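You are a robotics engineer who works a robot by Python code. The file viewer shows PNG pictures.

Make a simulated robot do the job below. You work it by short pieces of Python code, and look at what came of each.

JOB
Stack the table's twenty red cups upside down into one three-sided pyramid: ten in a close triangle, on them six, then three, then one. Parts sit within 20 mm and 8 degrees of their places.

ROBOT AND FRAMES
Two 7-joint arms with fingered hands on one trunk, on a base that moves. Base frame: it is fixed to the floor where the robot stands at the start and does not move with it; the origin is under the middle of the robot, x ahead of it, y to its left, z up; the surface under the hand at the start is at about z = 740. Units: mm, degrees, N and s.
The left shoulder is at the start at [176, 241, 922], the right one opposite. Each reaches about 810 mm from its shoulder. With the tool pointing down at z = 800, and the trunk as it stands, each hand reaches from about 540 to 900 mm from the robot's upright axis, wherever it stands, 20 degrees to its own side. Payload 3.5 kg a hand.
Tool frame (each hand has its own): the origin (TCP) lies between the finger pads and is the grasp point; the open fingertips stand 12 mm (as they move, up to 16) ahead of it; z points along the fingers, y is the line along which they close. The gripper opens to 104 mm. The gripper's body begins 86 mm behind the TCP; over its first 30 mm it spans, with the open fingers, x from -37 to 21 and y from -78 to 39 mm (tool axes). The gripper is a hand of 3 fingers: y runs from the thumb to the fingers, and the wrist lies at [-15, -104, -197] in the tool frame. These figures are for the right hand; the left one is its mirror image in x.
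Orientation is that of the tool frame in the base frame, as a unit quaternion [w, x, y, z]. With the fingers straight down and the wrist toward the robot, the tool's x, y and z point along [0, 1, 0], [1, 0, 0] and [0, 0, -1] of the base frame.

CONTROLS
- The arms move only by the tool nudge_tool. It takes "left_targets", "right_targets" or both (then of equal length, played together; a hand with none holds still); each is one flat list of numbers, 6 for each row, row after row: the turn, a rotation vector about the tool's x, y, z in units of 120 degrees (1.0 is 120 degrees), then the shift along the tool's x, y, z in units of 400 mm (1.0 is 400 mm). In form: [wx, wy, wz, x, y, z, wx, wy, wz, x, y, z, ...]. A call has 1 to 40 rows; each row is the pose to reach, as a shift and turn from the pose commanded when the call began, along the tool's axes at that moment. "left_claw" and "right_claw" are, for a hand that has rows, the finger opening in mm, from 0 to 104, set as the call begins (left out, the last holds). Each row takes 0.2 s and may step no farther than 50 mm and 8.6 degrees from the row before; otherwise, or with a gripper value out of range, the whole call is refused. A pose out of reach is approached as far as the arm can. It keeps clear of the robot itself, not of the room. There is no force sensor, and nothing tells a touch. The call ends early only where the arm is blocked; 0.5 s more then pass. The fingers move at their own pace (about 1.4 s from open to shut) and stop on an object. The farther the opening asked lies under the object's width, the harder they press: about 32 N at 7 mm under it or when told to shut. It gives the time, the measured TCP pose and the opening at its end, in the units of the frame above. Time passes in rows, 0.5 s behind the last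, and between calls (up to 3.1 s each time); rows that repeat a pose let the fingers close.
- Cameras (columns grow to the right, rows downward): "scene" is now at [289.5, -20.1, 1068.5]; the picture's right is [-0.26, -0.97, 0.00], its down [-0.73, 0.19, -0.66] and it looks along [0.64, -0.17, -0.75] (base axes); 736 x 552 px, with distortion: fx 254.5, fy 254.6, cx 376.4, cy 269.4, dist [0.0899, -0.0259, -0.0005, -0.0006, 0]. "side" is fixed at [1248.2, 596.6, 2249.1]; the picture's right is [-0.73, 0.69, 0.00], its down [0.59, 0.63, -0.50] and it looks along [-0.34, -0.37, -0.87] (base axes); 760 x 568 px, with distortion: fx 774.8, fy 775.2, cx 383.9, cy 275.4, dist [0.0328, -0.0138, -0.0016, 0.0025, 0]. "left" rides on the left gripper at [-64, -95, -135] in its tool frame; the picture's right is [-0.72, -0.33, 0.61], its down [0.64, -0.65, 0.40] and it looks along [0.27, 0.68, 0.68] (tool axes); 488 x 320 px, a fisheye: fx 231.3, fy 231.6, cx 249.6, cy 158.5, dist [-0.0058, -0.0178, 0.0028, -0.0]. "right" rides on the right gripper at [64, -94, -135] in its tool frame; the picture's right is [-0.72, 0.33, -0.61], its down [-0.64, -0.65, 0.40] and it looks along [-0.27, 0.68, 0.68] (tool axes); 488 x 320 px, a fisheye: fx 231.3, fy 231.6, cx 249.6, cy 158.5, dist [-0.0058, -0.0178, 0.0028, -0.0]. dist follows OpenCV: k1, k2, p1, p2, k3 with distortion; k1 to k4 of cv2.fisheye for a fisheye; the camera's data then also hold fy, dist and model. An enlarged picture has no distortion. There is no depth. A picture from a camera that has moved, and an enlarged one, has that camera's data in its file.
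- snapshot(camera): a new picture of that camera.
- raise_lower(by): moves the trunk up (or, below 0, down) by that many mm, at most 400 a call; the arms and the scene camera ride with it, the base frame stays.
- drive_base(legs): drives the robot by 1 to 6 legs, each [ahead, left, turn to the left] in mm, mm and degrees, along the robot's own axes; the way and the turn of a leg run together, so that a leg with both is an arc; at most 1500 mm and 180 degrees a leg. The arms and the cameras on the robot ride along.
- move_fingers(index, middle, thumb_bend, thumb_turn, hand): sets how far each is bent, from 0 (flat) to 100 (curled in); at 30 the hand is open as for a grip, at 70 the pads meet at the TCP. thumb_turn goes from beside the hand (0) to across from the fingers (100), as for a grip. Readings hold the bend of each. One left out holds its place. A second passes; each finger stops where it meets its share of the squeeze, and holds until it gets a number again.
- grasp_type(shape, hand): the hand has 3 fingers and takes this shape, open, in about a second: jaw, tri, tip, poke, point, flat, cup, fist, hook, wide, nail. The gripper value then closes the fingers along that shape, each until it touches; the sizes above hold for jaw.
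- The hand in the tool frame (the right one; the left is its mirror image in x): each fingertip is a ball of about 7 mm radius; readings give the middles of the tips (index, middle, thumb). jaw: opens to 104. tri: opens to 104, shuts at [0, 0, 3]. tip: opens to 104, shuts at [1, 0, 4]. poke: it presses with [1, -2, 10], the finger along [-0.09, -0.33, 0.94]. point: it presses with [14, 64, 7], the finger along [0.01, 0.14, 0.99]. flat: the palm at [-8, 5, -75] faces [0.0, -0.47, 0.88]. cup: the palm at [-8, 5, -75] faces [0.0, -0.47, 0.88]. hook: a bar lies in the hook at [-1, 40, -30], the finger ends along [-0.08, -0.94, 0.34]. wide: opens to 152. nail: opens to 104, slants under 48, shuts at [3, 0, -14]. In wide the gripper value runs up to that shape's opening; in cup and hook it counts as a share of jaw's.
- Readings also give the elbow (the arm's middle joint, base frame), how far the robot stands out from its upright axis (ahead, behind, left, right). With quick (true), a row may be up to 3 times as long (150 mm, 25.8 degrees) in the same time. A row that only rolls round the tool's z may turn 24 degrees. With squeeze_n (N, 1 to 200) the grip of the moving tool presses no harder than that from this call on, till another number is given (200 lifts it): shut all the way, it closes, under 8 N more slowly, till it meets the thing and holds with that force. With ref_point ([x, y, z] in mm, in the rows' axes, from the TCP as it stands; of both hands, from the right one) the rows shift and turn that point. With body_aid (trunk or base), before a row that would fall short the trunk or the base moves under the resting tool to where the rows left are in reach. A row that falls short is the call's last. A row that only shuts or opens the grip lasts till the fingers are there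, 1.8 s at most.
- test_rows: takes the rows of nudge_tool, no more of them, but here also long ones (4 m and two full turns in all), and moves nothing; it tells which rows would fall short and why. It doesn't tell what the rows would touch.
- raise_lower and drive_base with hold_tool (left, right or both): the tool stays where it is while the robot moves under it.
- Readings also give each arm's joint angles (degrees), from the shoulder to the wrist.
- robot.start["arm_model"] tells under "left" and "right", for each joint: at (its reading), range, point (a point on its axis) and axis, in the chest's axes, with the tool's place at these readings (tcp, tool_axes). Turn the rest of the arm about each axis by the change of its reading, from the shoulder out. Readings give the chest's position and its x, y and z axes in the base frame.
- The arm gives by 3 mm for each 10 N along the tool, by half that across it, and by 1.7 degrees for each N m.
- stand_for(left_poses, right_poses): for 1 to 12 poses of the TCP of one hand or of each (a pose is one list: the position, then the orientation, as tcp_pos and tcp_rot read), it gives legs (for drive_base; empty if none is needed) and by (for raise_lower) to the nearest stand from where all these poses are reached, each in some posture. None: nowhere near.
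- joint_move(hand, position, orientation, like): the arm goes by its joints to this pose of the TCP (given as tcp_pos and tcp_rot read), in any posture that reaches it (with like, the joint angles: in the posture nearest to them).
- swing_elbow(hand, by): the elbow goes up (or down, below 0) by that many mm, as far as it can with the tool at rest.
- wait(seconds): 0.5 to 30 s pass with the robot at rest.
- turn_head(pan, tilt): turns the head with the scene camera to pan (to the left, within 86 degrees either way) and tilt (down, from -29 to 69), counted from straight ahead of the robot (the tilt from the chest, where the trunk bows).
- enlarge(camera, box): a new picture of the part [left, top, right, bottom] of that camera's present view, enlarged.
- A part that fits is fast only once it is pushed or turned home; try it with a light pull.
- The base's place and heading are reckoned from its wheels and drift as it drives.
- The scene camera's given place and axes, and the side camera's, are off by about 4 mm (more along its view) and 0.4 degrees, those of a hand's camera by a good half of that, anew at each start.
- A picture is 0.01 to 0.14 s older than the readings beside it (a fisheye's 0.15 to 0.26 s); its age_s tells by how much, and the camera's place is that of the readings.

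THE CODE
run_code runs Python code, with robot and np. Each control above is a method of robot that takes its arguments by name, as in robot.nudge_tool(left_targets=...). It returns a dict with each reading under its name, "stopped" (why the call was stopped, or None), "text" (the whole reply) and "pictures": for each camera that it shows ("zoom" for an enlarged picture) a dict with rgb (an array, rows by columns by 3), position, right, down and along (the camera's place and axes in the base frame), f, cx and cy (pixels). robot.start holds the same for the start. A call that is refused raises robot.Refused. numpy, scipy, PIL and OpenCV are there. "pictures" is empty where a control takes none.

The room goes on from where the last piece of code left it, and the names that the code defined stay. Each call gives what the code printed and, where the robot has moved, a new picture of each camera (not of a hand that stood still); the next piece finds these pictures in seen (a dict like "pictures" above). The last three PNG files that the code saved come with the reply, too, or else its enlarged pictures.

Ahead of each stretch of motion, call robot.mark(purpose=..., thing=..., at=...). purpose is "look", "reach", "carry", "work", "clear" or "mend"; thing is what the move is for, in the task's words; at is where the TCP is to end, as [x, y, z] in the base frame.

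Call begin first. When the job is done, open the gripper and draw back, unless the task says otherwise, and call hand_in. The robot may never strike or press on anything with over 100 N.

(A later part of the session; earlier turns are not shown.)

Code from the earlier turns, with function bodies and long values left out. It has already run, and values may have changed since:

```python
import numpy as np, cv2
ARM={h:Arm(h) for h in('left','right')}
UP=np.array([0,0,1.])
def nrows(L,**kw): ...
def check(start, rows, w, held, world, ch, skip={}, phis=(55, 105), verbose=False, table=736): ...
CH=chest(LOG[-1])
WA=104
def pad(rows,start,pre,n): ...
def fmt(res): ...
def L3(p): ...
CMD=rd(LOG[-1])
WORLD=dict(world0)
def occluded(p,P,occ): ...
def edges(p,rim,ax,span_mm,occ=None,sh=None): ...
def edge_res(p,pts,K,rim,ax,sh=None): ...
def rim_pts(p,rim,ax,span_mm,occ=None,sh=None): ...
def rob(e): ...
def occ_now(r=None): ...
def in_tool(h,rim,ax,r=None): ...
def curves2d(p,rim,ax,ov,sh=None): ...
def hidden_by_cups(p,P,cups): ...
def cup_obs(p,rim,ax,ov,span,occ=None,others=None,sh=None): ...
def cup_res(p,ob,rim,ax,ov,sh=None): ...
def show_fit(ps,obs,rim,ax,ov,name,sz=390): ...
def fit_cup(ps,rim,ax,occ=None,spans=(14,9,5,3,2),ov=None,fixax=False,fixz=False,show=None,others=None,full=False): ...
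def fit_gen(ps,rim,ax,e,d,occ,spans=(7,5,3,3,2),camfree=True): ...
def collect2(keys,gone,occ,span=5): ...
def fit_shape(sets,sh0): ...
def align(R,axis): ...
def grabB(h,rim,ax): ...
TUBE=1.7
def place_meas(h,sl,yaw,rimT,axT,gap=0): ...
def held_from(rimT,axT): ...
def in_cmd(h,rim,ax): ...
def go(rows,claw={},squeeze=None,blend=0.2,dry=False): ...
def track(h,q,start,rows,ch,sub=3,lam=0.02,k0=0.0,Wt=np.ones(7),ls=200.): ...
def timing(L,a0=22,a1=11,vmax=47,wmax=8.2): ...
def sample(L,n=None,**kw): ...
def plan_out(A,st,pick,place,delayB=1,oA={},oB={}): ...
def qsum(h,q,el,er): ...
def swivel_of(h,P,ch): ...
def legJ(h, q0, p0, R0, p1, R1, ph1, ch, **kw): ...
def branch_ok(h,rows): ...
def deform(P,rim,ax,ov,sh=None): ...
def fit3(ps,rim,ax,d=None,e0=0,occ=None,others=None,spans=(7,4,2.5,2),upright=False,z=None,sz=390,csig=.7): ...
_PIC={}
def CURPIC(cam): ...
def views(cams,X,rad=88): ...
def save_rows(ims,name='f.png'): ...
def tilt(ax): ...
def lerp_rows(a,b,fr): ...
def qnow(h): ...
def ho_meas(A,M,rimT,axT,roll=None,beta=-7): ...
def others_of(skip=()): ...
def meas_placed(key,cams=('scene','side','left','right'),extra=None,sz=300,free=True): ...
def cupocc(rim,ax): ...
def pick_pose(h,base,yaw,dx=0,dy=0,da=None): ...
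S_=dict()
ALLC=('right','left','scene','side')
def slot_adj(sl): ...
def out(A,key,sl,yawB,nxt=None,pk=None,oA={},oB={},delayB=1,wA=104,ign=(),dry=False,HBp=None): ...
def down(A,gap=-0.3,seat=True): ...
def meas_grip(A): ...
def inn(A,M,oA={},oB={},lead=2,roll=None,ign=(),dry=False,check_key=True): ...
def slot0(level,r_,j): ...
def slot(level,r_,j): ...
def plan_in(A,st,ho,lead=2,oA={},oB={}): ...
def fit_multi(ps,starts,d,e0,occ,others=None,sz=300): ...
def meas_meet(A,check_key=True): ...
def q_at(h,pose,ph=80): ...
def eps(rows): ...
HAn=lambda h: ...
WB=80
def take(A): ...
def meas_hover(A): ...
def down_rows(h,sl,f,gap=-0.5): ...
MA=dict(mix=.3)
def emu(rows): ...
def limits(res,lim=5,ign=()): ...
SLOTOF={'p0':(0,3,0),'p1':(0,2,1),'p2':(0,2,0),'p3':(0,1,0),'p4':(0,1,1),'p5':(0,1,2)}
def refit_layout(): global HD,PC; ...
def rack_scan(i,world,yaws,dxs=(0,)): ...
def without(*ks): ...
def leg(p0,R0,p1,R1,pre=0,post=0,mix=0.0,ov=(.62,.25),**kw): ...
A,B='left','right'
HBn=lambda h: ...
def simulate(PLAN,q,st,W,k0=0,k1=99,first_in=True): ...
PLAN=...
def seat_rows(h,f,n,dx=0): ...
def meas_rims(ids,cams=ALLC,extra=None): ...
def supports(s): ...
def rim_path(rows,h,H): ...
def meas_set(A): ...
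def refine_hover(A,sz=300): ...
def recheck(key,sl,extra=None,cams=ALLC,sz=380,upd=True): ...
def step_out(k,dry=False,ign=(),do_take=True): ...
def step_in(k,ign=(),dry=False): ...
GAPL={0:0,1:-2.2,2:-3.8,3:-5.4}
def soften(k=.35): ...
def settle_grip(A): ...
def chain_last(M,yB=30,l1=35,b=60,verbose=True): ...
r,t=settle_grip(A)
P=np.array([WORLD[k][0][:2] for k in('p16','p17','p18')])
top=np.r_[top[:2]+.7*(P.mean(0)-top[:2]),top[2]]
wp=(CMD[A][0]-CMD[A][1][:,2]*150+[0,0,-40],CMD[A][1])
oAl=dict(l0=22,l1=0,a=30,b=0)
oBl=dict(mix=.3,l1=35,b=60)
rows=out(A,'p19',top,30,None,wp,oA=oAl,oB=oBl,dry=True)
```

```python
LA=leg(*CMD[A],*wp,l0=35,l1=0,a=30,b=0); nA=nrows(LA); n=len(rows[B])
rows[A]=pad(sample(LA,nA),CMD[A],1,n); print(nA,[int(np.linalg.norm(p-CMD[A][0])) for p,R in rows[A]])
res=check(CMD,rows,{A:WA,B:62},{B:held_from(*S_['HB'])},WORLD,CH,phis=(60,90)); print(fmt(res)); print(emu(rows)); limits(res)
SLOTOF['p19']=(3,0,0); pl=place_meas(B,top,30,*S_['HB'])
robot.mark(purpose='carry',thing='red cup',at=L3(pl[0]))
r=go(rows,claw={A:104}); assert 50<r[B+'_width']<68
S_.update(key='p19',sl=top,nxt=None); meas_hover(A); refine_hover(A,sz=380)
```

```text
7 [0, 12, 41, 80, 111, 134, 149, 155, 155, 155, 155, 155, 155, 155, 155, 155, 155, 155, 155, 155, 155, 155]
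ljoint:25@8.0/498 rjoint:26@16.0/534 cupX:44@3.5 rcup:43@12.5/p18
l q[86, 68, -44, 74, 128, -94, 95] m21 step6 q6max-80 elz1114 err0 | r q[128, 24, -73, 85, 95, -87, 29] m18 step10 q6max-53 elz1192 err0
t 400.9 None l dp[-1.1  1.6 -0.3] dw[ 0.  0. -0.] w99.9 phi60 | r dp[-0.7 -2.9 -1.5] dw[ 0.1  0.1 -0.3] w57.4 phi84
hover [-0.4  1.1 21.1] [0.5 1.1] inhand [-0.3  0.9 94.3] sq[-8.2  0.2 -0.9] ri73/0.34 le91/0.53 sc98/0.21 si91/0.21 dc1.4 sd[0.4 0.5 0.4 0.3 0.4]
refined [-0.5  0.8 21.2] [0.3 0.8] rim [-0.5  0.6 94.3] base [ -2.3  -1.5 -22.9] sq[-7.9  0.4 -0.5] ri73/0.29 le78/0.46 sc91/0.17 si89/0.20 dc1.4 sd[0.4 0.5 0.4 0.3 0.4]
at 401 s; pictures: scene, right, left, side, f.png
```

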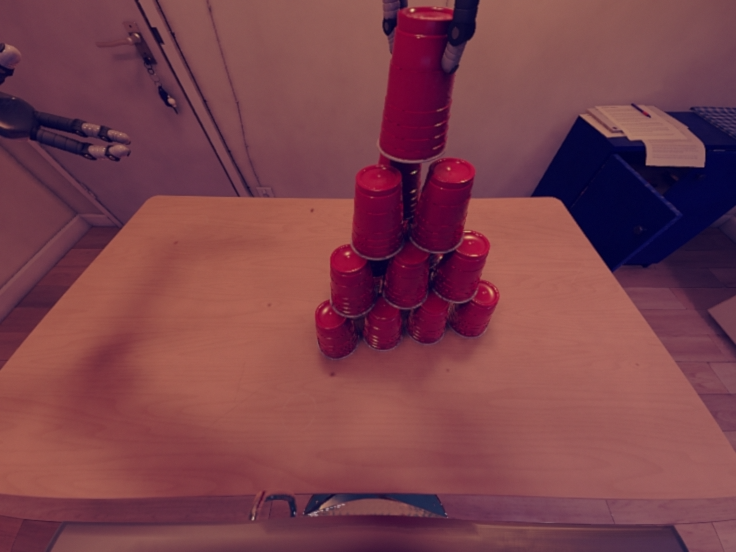

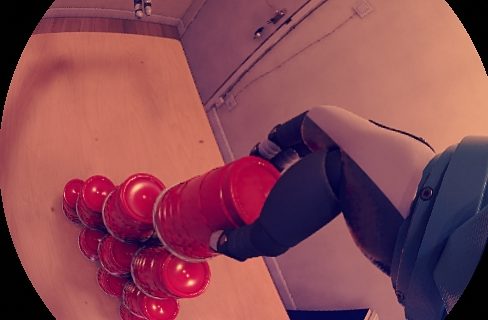

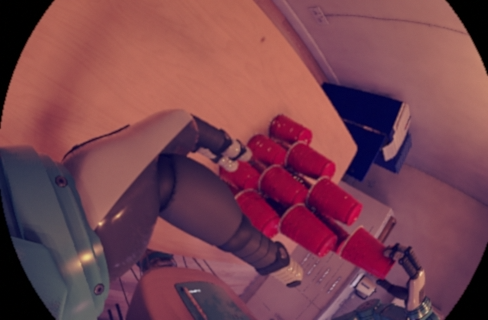

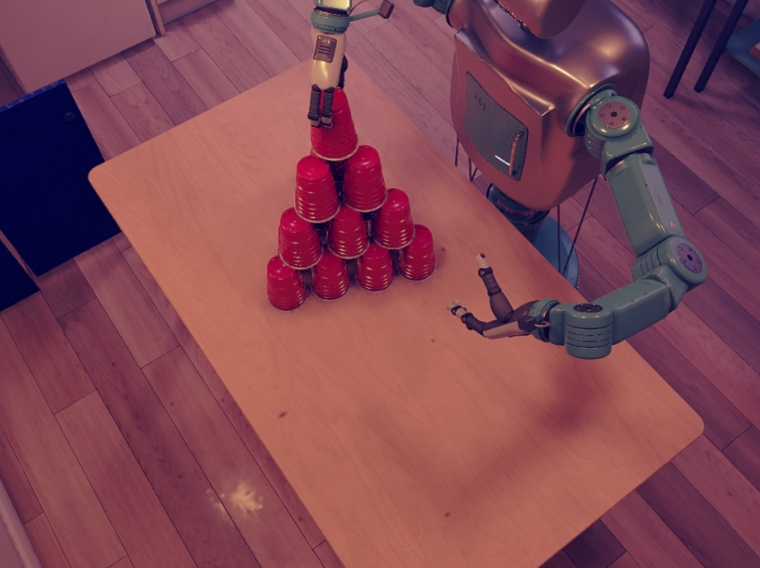

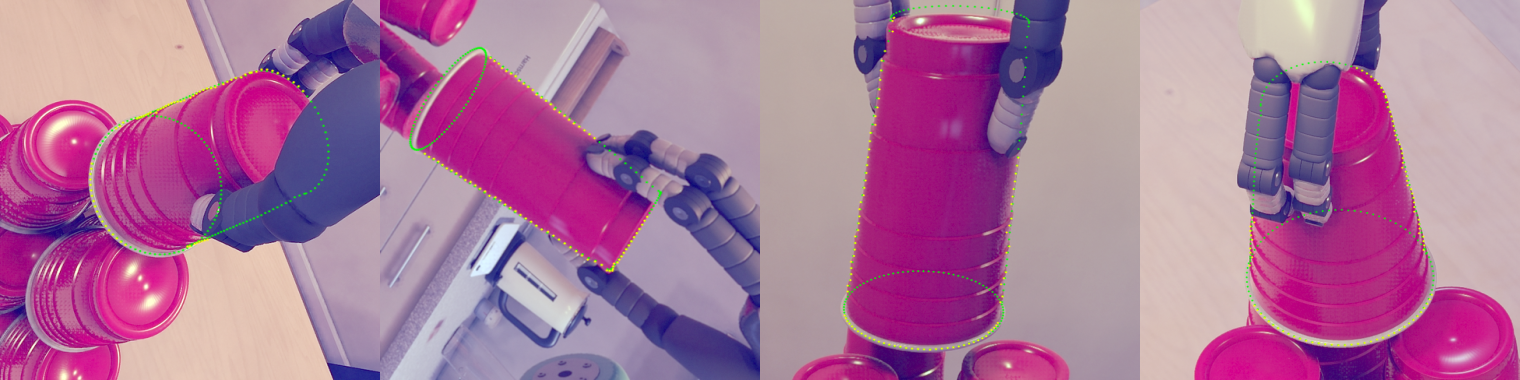

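```python
down(A,gap=GAPL[3])
f=meas_set(A)
# retreat of the right hand: straight up past the cup, then off to the right
p0,R0=CMD[B]
for tgt in ([600,-400,1230],[620,-420,1200]):
    LB=leg(p0,R0,np.array(tgt,float),R0,l0=45,l1=0,a=45,b=0,d0=UP); nB=nrows(LB)
    rr={B:pad(sample(LB,nB),CMD[B],1,nB+1)}; rr2=dict(rr); rr2[A]=[CMD[A]]*(nB+1)
    W=dict(WORLD); res=check(CMD,rr2,{A:WA,B:90},{},W,CH,phis=(60,90)); print(tgt,nB,fmt(res),emu(rr))
    print([(p-p0).round().astype(int).tolist() for p,R in rr[B]]); go(rr,dry=True)
```

```text
t 402.2 None l dp[-0.8  1.4 -0.2] dw[ 0.  0. -0.] w99.9 phi60 | r dp[ 0.1 -0.9  0.5] dw[ 0.2  0.1 -0.1] w56.7 phi85
set [-0.4  0.6 -1.5] [ 0.1 -0.6] inhand [ 0.2  0.6 92.1] sq[-9.3  0.8 -0.3] ri74/0.36 le78/0.49 sc84/0.28 si90/0.31 dc1.4 sd[0.4 0.5 0.5 0.3 0.4]
[600, -400, 1230] 10 rjoint:21@10.0/449 rhand:9@0.5/p19 ljoint:25@0.5/498 r q[128, 57, -65, 91, 105, -100, 6] m15 step7 q6max-86 elz1223 err0
[[0, 0, 0], [0, 0, 13], [0, 0, 45], [-11, -34, 64], [-24, -75, 65], [-37, -117, 62], [-49, -157, 57], [-60, -190, 53], [-67, -214, 49], [-72, -229, 46], [-74, -235, 45]]
[620, -420, 1200] 10 rjoint:24@11.0/451 rhand:9@0.5/p19 ljoint:25@0.5/498 r q[124, 59, -66, 90, 103, -96, 1] m19 step7 q6max-86 elz1207 err0
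[[0, 0, 0], [0, 0, 14], [0, -1, 48], [-9, -41, 59], [-18, -85, 55], [-27, -128, 47], [-36, -171, 37], [-43, -207, 28], [-49, -233, 21], [-52, -249, 17], [-54, -255, 15]]
at 402 s; pictures: scene, right, side, g.png
```

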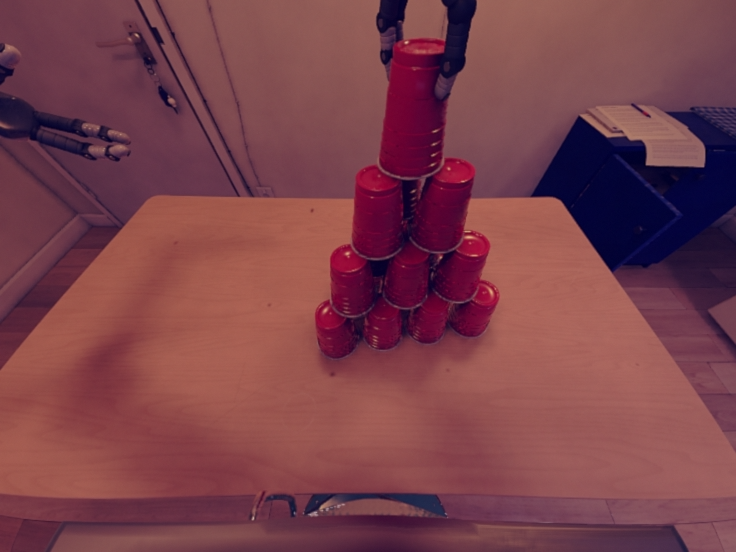

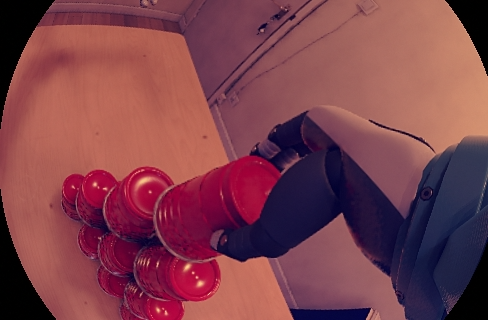

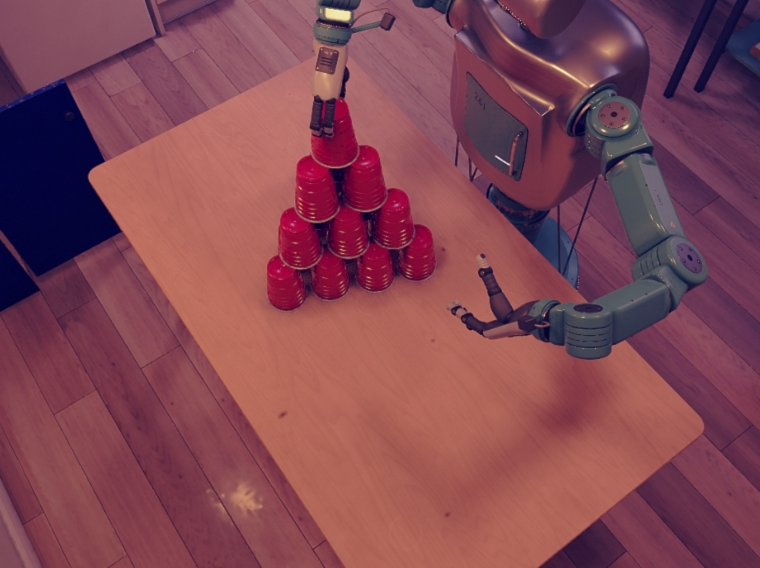

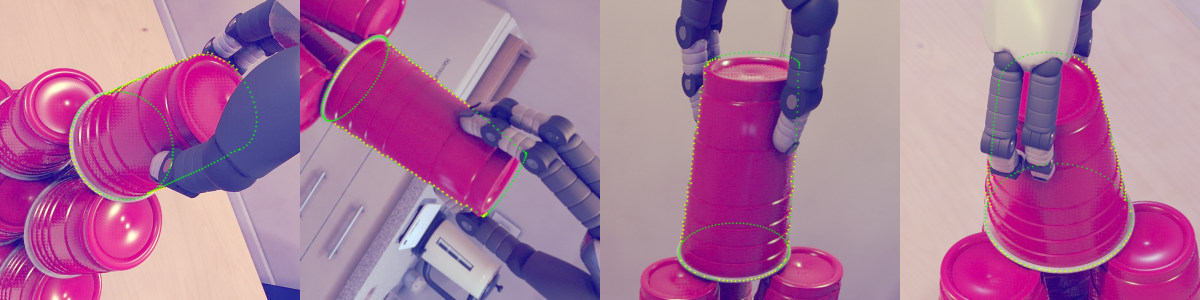

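```python
tgt=np.array([620,-420,1215.])
LB=leg(p0,R0,tgt,R0,l0=62,l1=0,a=35,b=0,d0=UP); nB=nrows(LB,a0=14)
rr={B:pad(sample(LB,nB,a0=14),CMD[B],1,nB+1)}; rr2=dict(rr); rr2[A]=[CMD[A]]*(nB+1)
res=check(CMD,rr2,{A:WA,B:90},{},WORLD,CH,phis=(60,90)); print(nB,fmt(res),emu(rr)); print([(p-p0).round().astype(int).tolist() for p,R in rr[B]])
limits(res)
robot.mark(purpose='clear',thing='red cup (top of the pyramid)',at=L3(tgt))
r=go(rr,claw={B:95})
g=recheck('p19',S_['sl'],sz=380); save_rows([g['im']],'g.png')
```

```text
11 rjoint:23@12.0/460 rhand:9@0.5/p19 ljoint:25@0.5/498 r q[125, 57, -66, 87, 103, -98, 1] m17 step7 q6max-86 elz1215 err0
[[0, 0, 0], [0, 0, 10], [0, 0, 33], [0, -2, 67], [-9, -44, 71], [-18, -88, 66], [-27, -131, 58], [-36, -173, 50], [-44, -208, 42], [-49, -233, 36], [-52, -249, 32], [-54, -255, 30]]
t 406.3 None l dp[-0.7  1.4 -0.6] dw[ 0.  0. -0.] w99.9 phi62 | r dp[-0.5  1.4  0.7] dw[ 0.1 -0.  -0. ] w94.2 phi63
recheck p19 [-0.8 -0.8 -4.7] ri113/0.52 le99/0.60 sc90/0.42 si110/0.40 dc0.9 sd[0.4 0.5 0.3] | free [-0.5 -0.4 -4.5] [0.2 0.3]
at 406 s; pictures: scene, right, side, g.png
```

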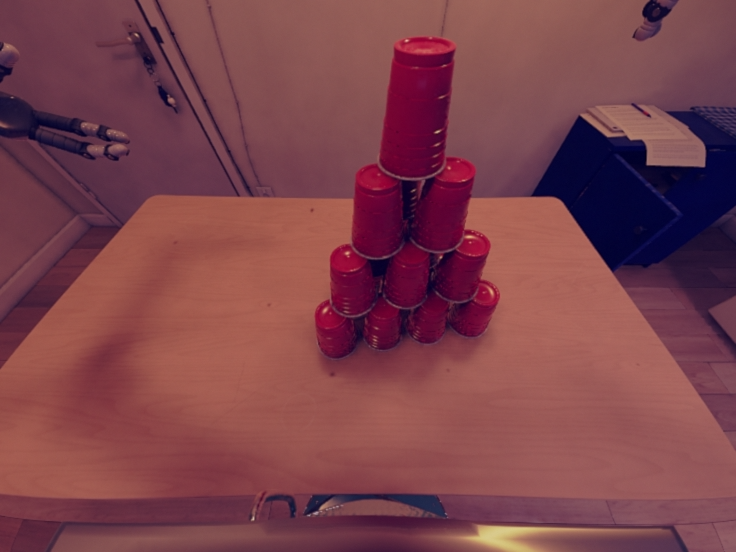

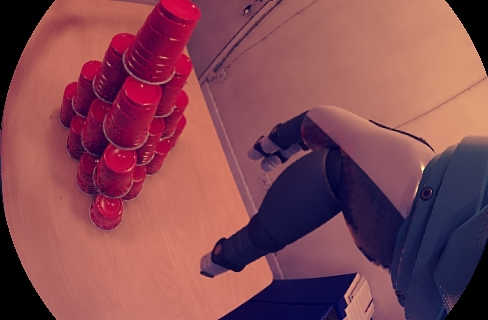

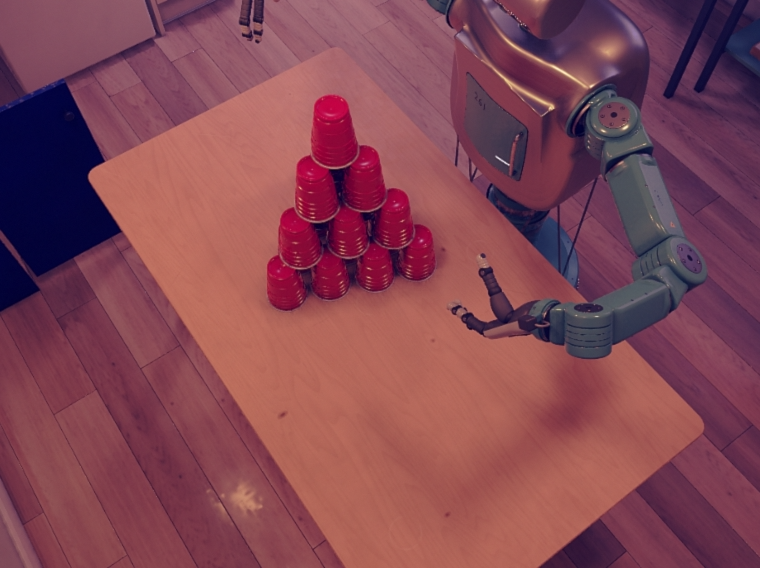

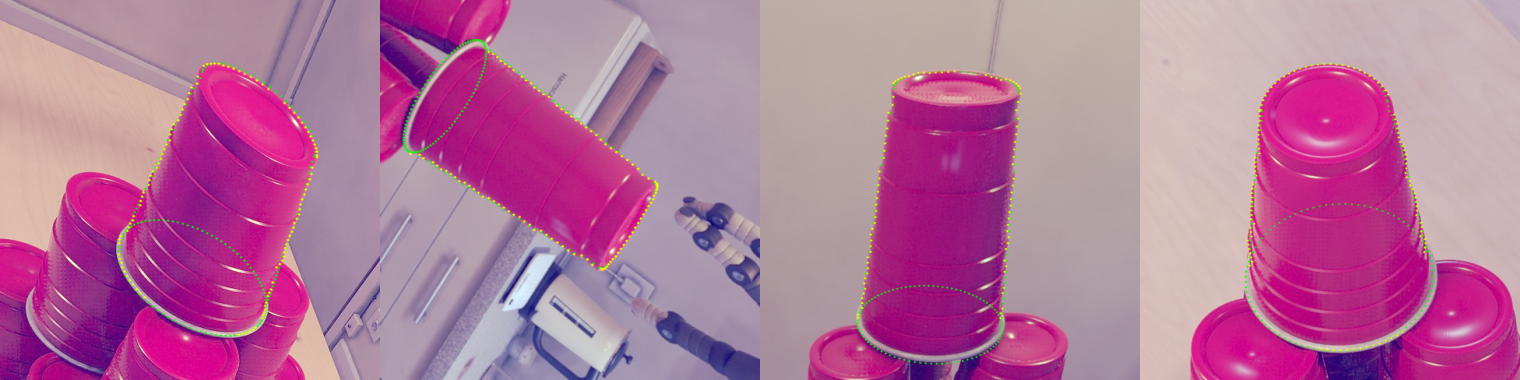

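```python
import io,contextlib
_PIC.clear(); FIN={}
for i in range(20):
    k='p%d'%i; sl=np.r_[WORLD[k][0][:2],slot(*SLOTOF[k])[2]]; lv=SLOTOF[k][0]
    vs=views(ALLC,sl+[0,0,58])
    g=fit3(vs,sl+[0,0,TUBE+GAPL[lv]],-UP,None,0,occ_now(),others_of((k,)),spans=(3,2,1.5),sz=120,upright=True)
    g2=fit3(vs,g['rim'],-UP,None,0,occ_now(),others_of((k,)),spans=(1.5,1.2),sz=120)
    FIN[k]=g['rim']; print(k,SLOTOF[k],g['rim'].round(1),'moved',(g['rim']-sl)[:2].round(1),'tilt %.1f'%tilt(g2['ax']),g['info'].split(' dc')[0])
X=np.array([FIN['p%d'%i][:2] for i in range(20)]); S0=np.array([slot(*SLOTOF['p%d'%i])[:2] for i in range(20)]); S0-=S0.mean(0)
for pitch in (95,96.5,98.5):
    S=S0*pitch/98.5; Xc=X-X.mean(0); th=np.arctan2((S[:,0]*Xc[:,1]-S[:,1]*Xc[:,0]).sum(),(S*Xc).sum()); Rm=np.array([[np.cos(th),-np.sin(th)],[np.sin(th),np.cos(th)]])
    print('pitch',pitch,'max dev %.1f'%np.linalg.norm(Xc-S@Rm.T,axis=1).max())
robot.enlarge(camera='scene',box=[230,25,590,375]); robot.enlarge(camera='side',box=[200,80,500,325]); robot.enlarge(camera='right',box=[10,0,250,240])
```

```text
p0 (0, 3, 0) [ 841.7 -165.7  736.2] moved [-0.7 -2. ] tilt 0.5 ri52/0.35 le97/0.32 sc0/0.00 si94/0.35
p1 (0, 2, 1) [ 754.9 -117.7  740.1] moved [-0.2 -1.2] tilt 0.5 ri0/0.00 le57/0.20 sc2/0.29 si57/0.20
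p2 (0, 2, 0) [ 765.6 -221.4  733.3] moved [-0.5 -3.5] tilt 0.7 ri55/0.26 le4/0.44 sc0/0.00 si43/0.39
p3 (0, 1, 0) [ 677.5 -266.4  736.5] moved [ 0.6 -1.9] tilt 1.3 ri47/0.20 le0/0.00 sc0/0.00 si4/0.26
p4 (0, 1, 1) [ 671.2 -165.4  740.5] moved [ 0.4 -0.6] tilt 2.4 ri0/0.00 le10/0.46 sc10/0.12 si12/0.21
p5 (0, 1, 2) [666.2 -68.2 732.9] moved [-2.6 -2.6] tilt 2.1 ri0/0.00 le22/0.54 sc0/0.00 si66/0.36
p6 (0, 0, 2) [ 585.2 -121.9  739.2] moved [-0.5  0.2] tilt 0.0 ri46/0.39 le0/0.00 sc63/0.27 si8/0.16
p7 (0, 0, 1) [ 588.2 -219.9  741. ] moved [-0.5  0.2] tilt 0.5 ri45/0.44 le0/0.00 sc67/0.19 si0/0.00
p8 (0, 0, 0) [ 592.4 -319.7  738.8] moved [-0.4  0.1] tilt 0.7 ri94/0.34 le0/0.00 sc90/0.27 si0/0.00
p9 (0, 0, 3) [580.5 -22.2 740.8] moved [-1.   0.4] tilt 0.4 ri43/0.36 le0/0.00 sc95/0.25 si95/0.30
p10 (1, 0, 0) [ 619.8 -269.6  855.9] moved [-0.4 -0.5] tilt 0.7 ri81/0.39 le0/0.00 sc94/0.18 si1/0.23
p11 (1, 1, 0) [ 700.9 -215.3  861. ] moved [-2.   1.1] tilt 0.7 ri36/0.50 le8/0.50 sc17/0.31 si0/0.00
p12 (1, 2, 0) [ 785.6 -167.6  854.1] moved [-0.7 -3.4] tilt 0.9 ri44/0.30 le77/0.44 sc0/0.00 si88/0.46
p13 (1, 0, 1) [ 617.3 -169.3  856. ] moved [-0.2 -1. ] tilt 0.5 ri54/0.50 le0/0.00 sc91/0.53 si8/0.34
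p14 (1, 1, 1) [ 696.9 -117.8  856.2] moved [-1.3 -2.5] tilt 0.2 ri0/0.00 le65/0.38 sc0/0.00 si66/0.43
p15 (1, 0, 2) [611.4 -68.4 857.1] moved [-0.2 -0.5] tilt 0.6 ri56/0.28 le47/0.44 sc81/0.37 si79/0.41
p16 (2, 0, 0) [ 647.8 -217.9  973. ] moved [ 0.3 -0.3] tilt 0.2 ri103/0.43 le9/0.78 sc81/0.63 si5/0.21
p17 (2, 1, 0) [ 729.7 -166.4  971.8] moved [-1.6 -2.5] tilt 0.8 ri50/0.41 le64/0.46 sc3/1.90 si97/0.32
p18 (2, 0, 1) [ 645.6 -118.5  973.7] moved [ 2.  -0.2] tilt 0.6 ri50/0.30 le70/0.67 sc68/0.32 si84/0.53
p19 (3, 0, 0) [ 672.9 -167.7 1089.9] moved [-0.1 -0. ] tilt 0.3 ri112/0.50 le100/0.61 sc90/0.41 si111/0.39
pitch 95 max dev 12.3
pitch 96.5 max dev 10.9
pitch 98.5 max dev 8.9
at 406 s; pictures: 1652_zoom.png, 1653_zoom.png, 1654_zoom.png
```

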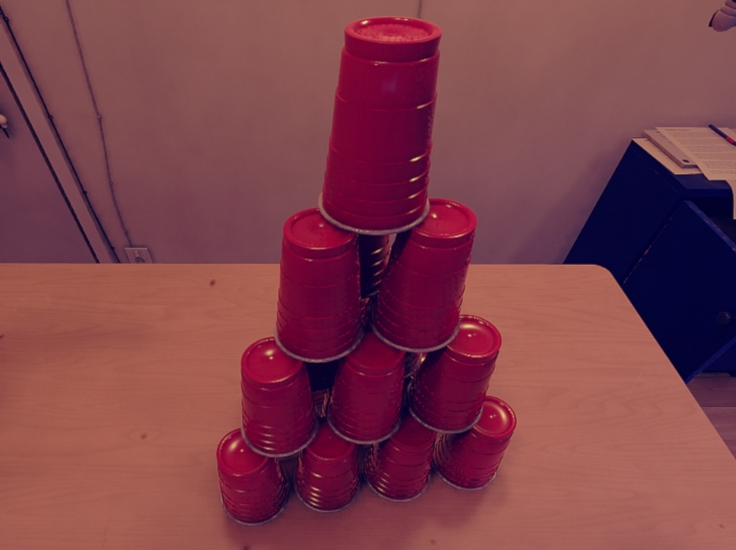

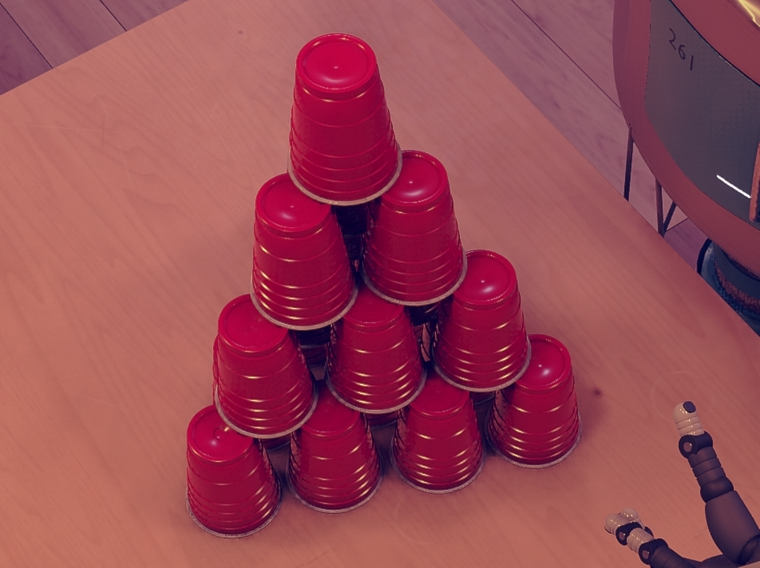

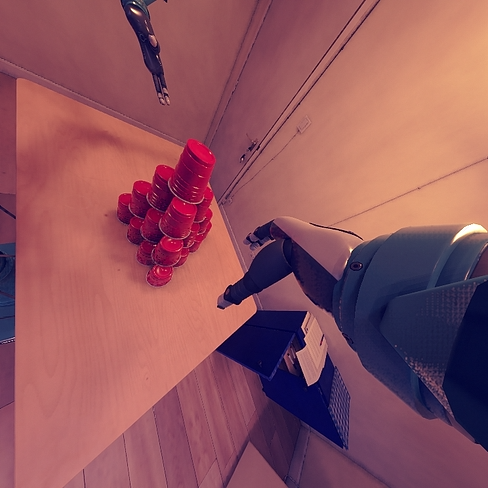

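Request:
hand_in()

```text
Handed in.
```

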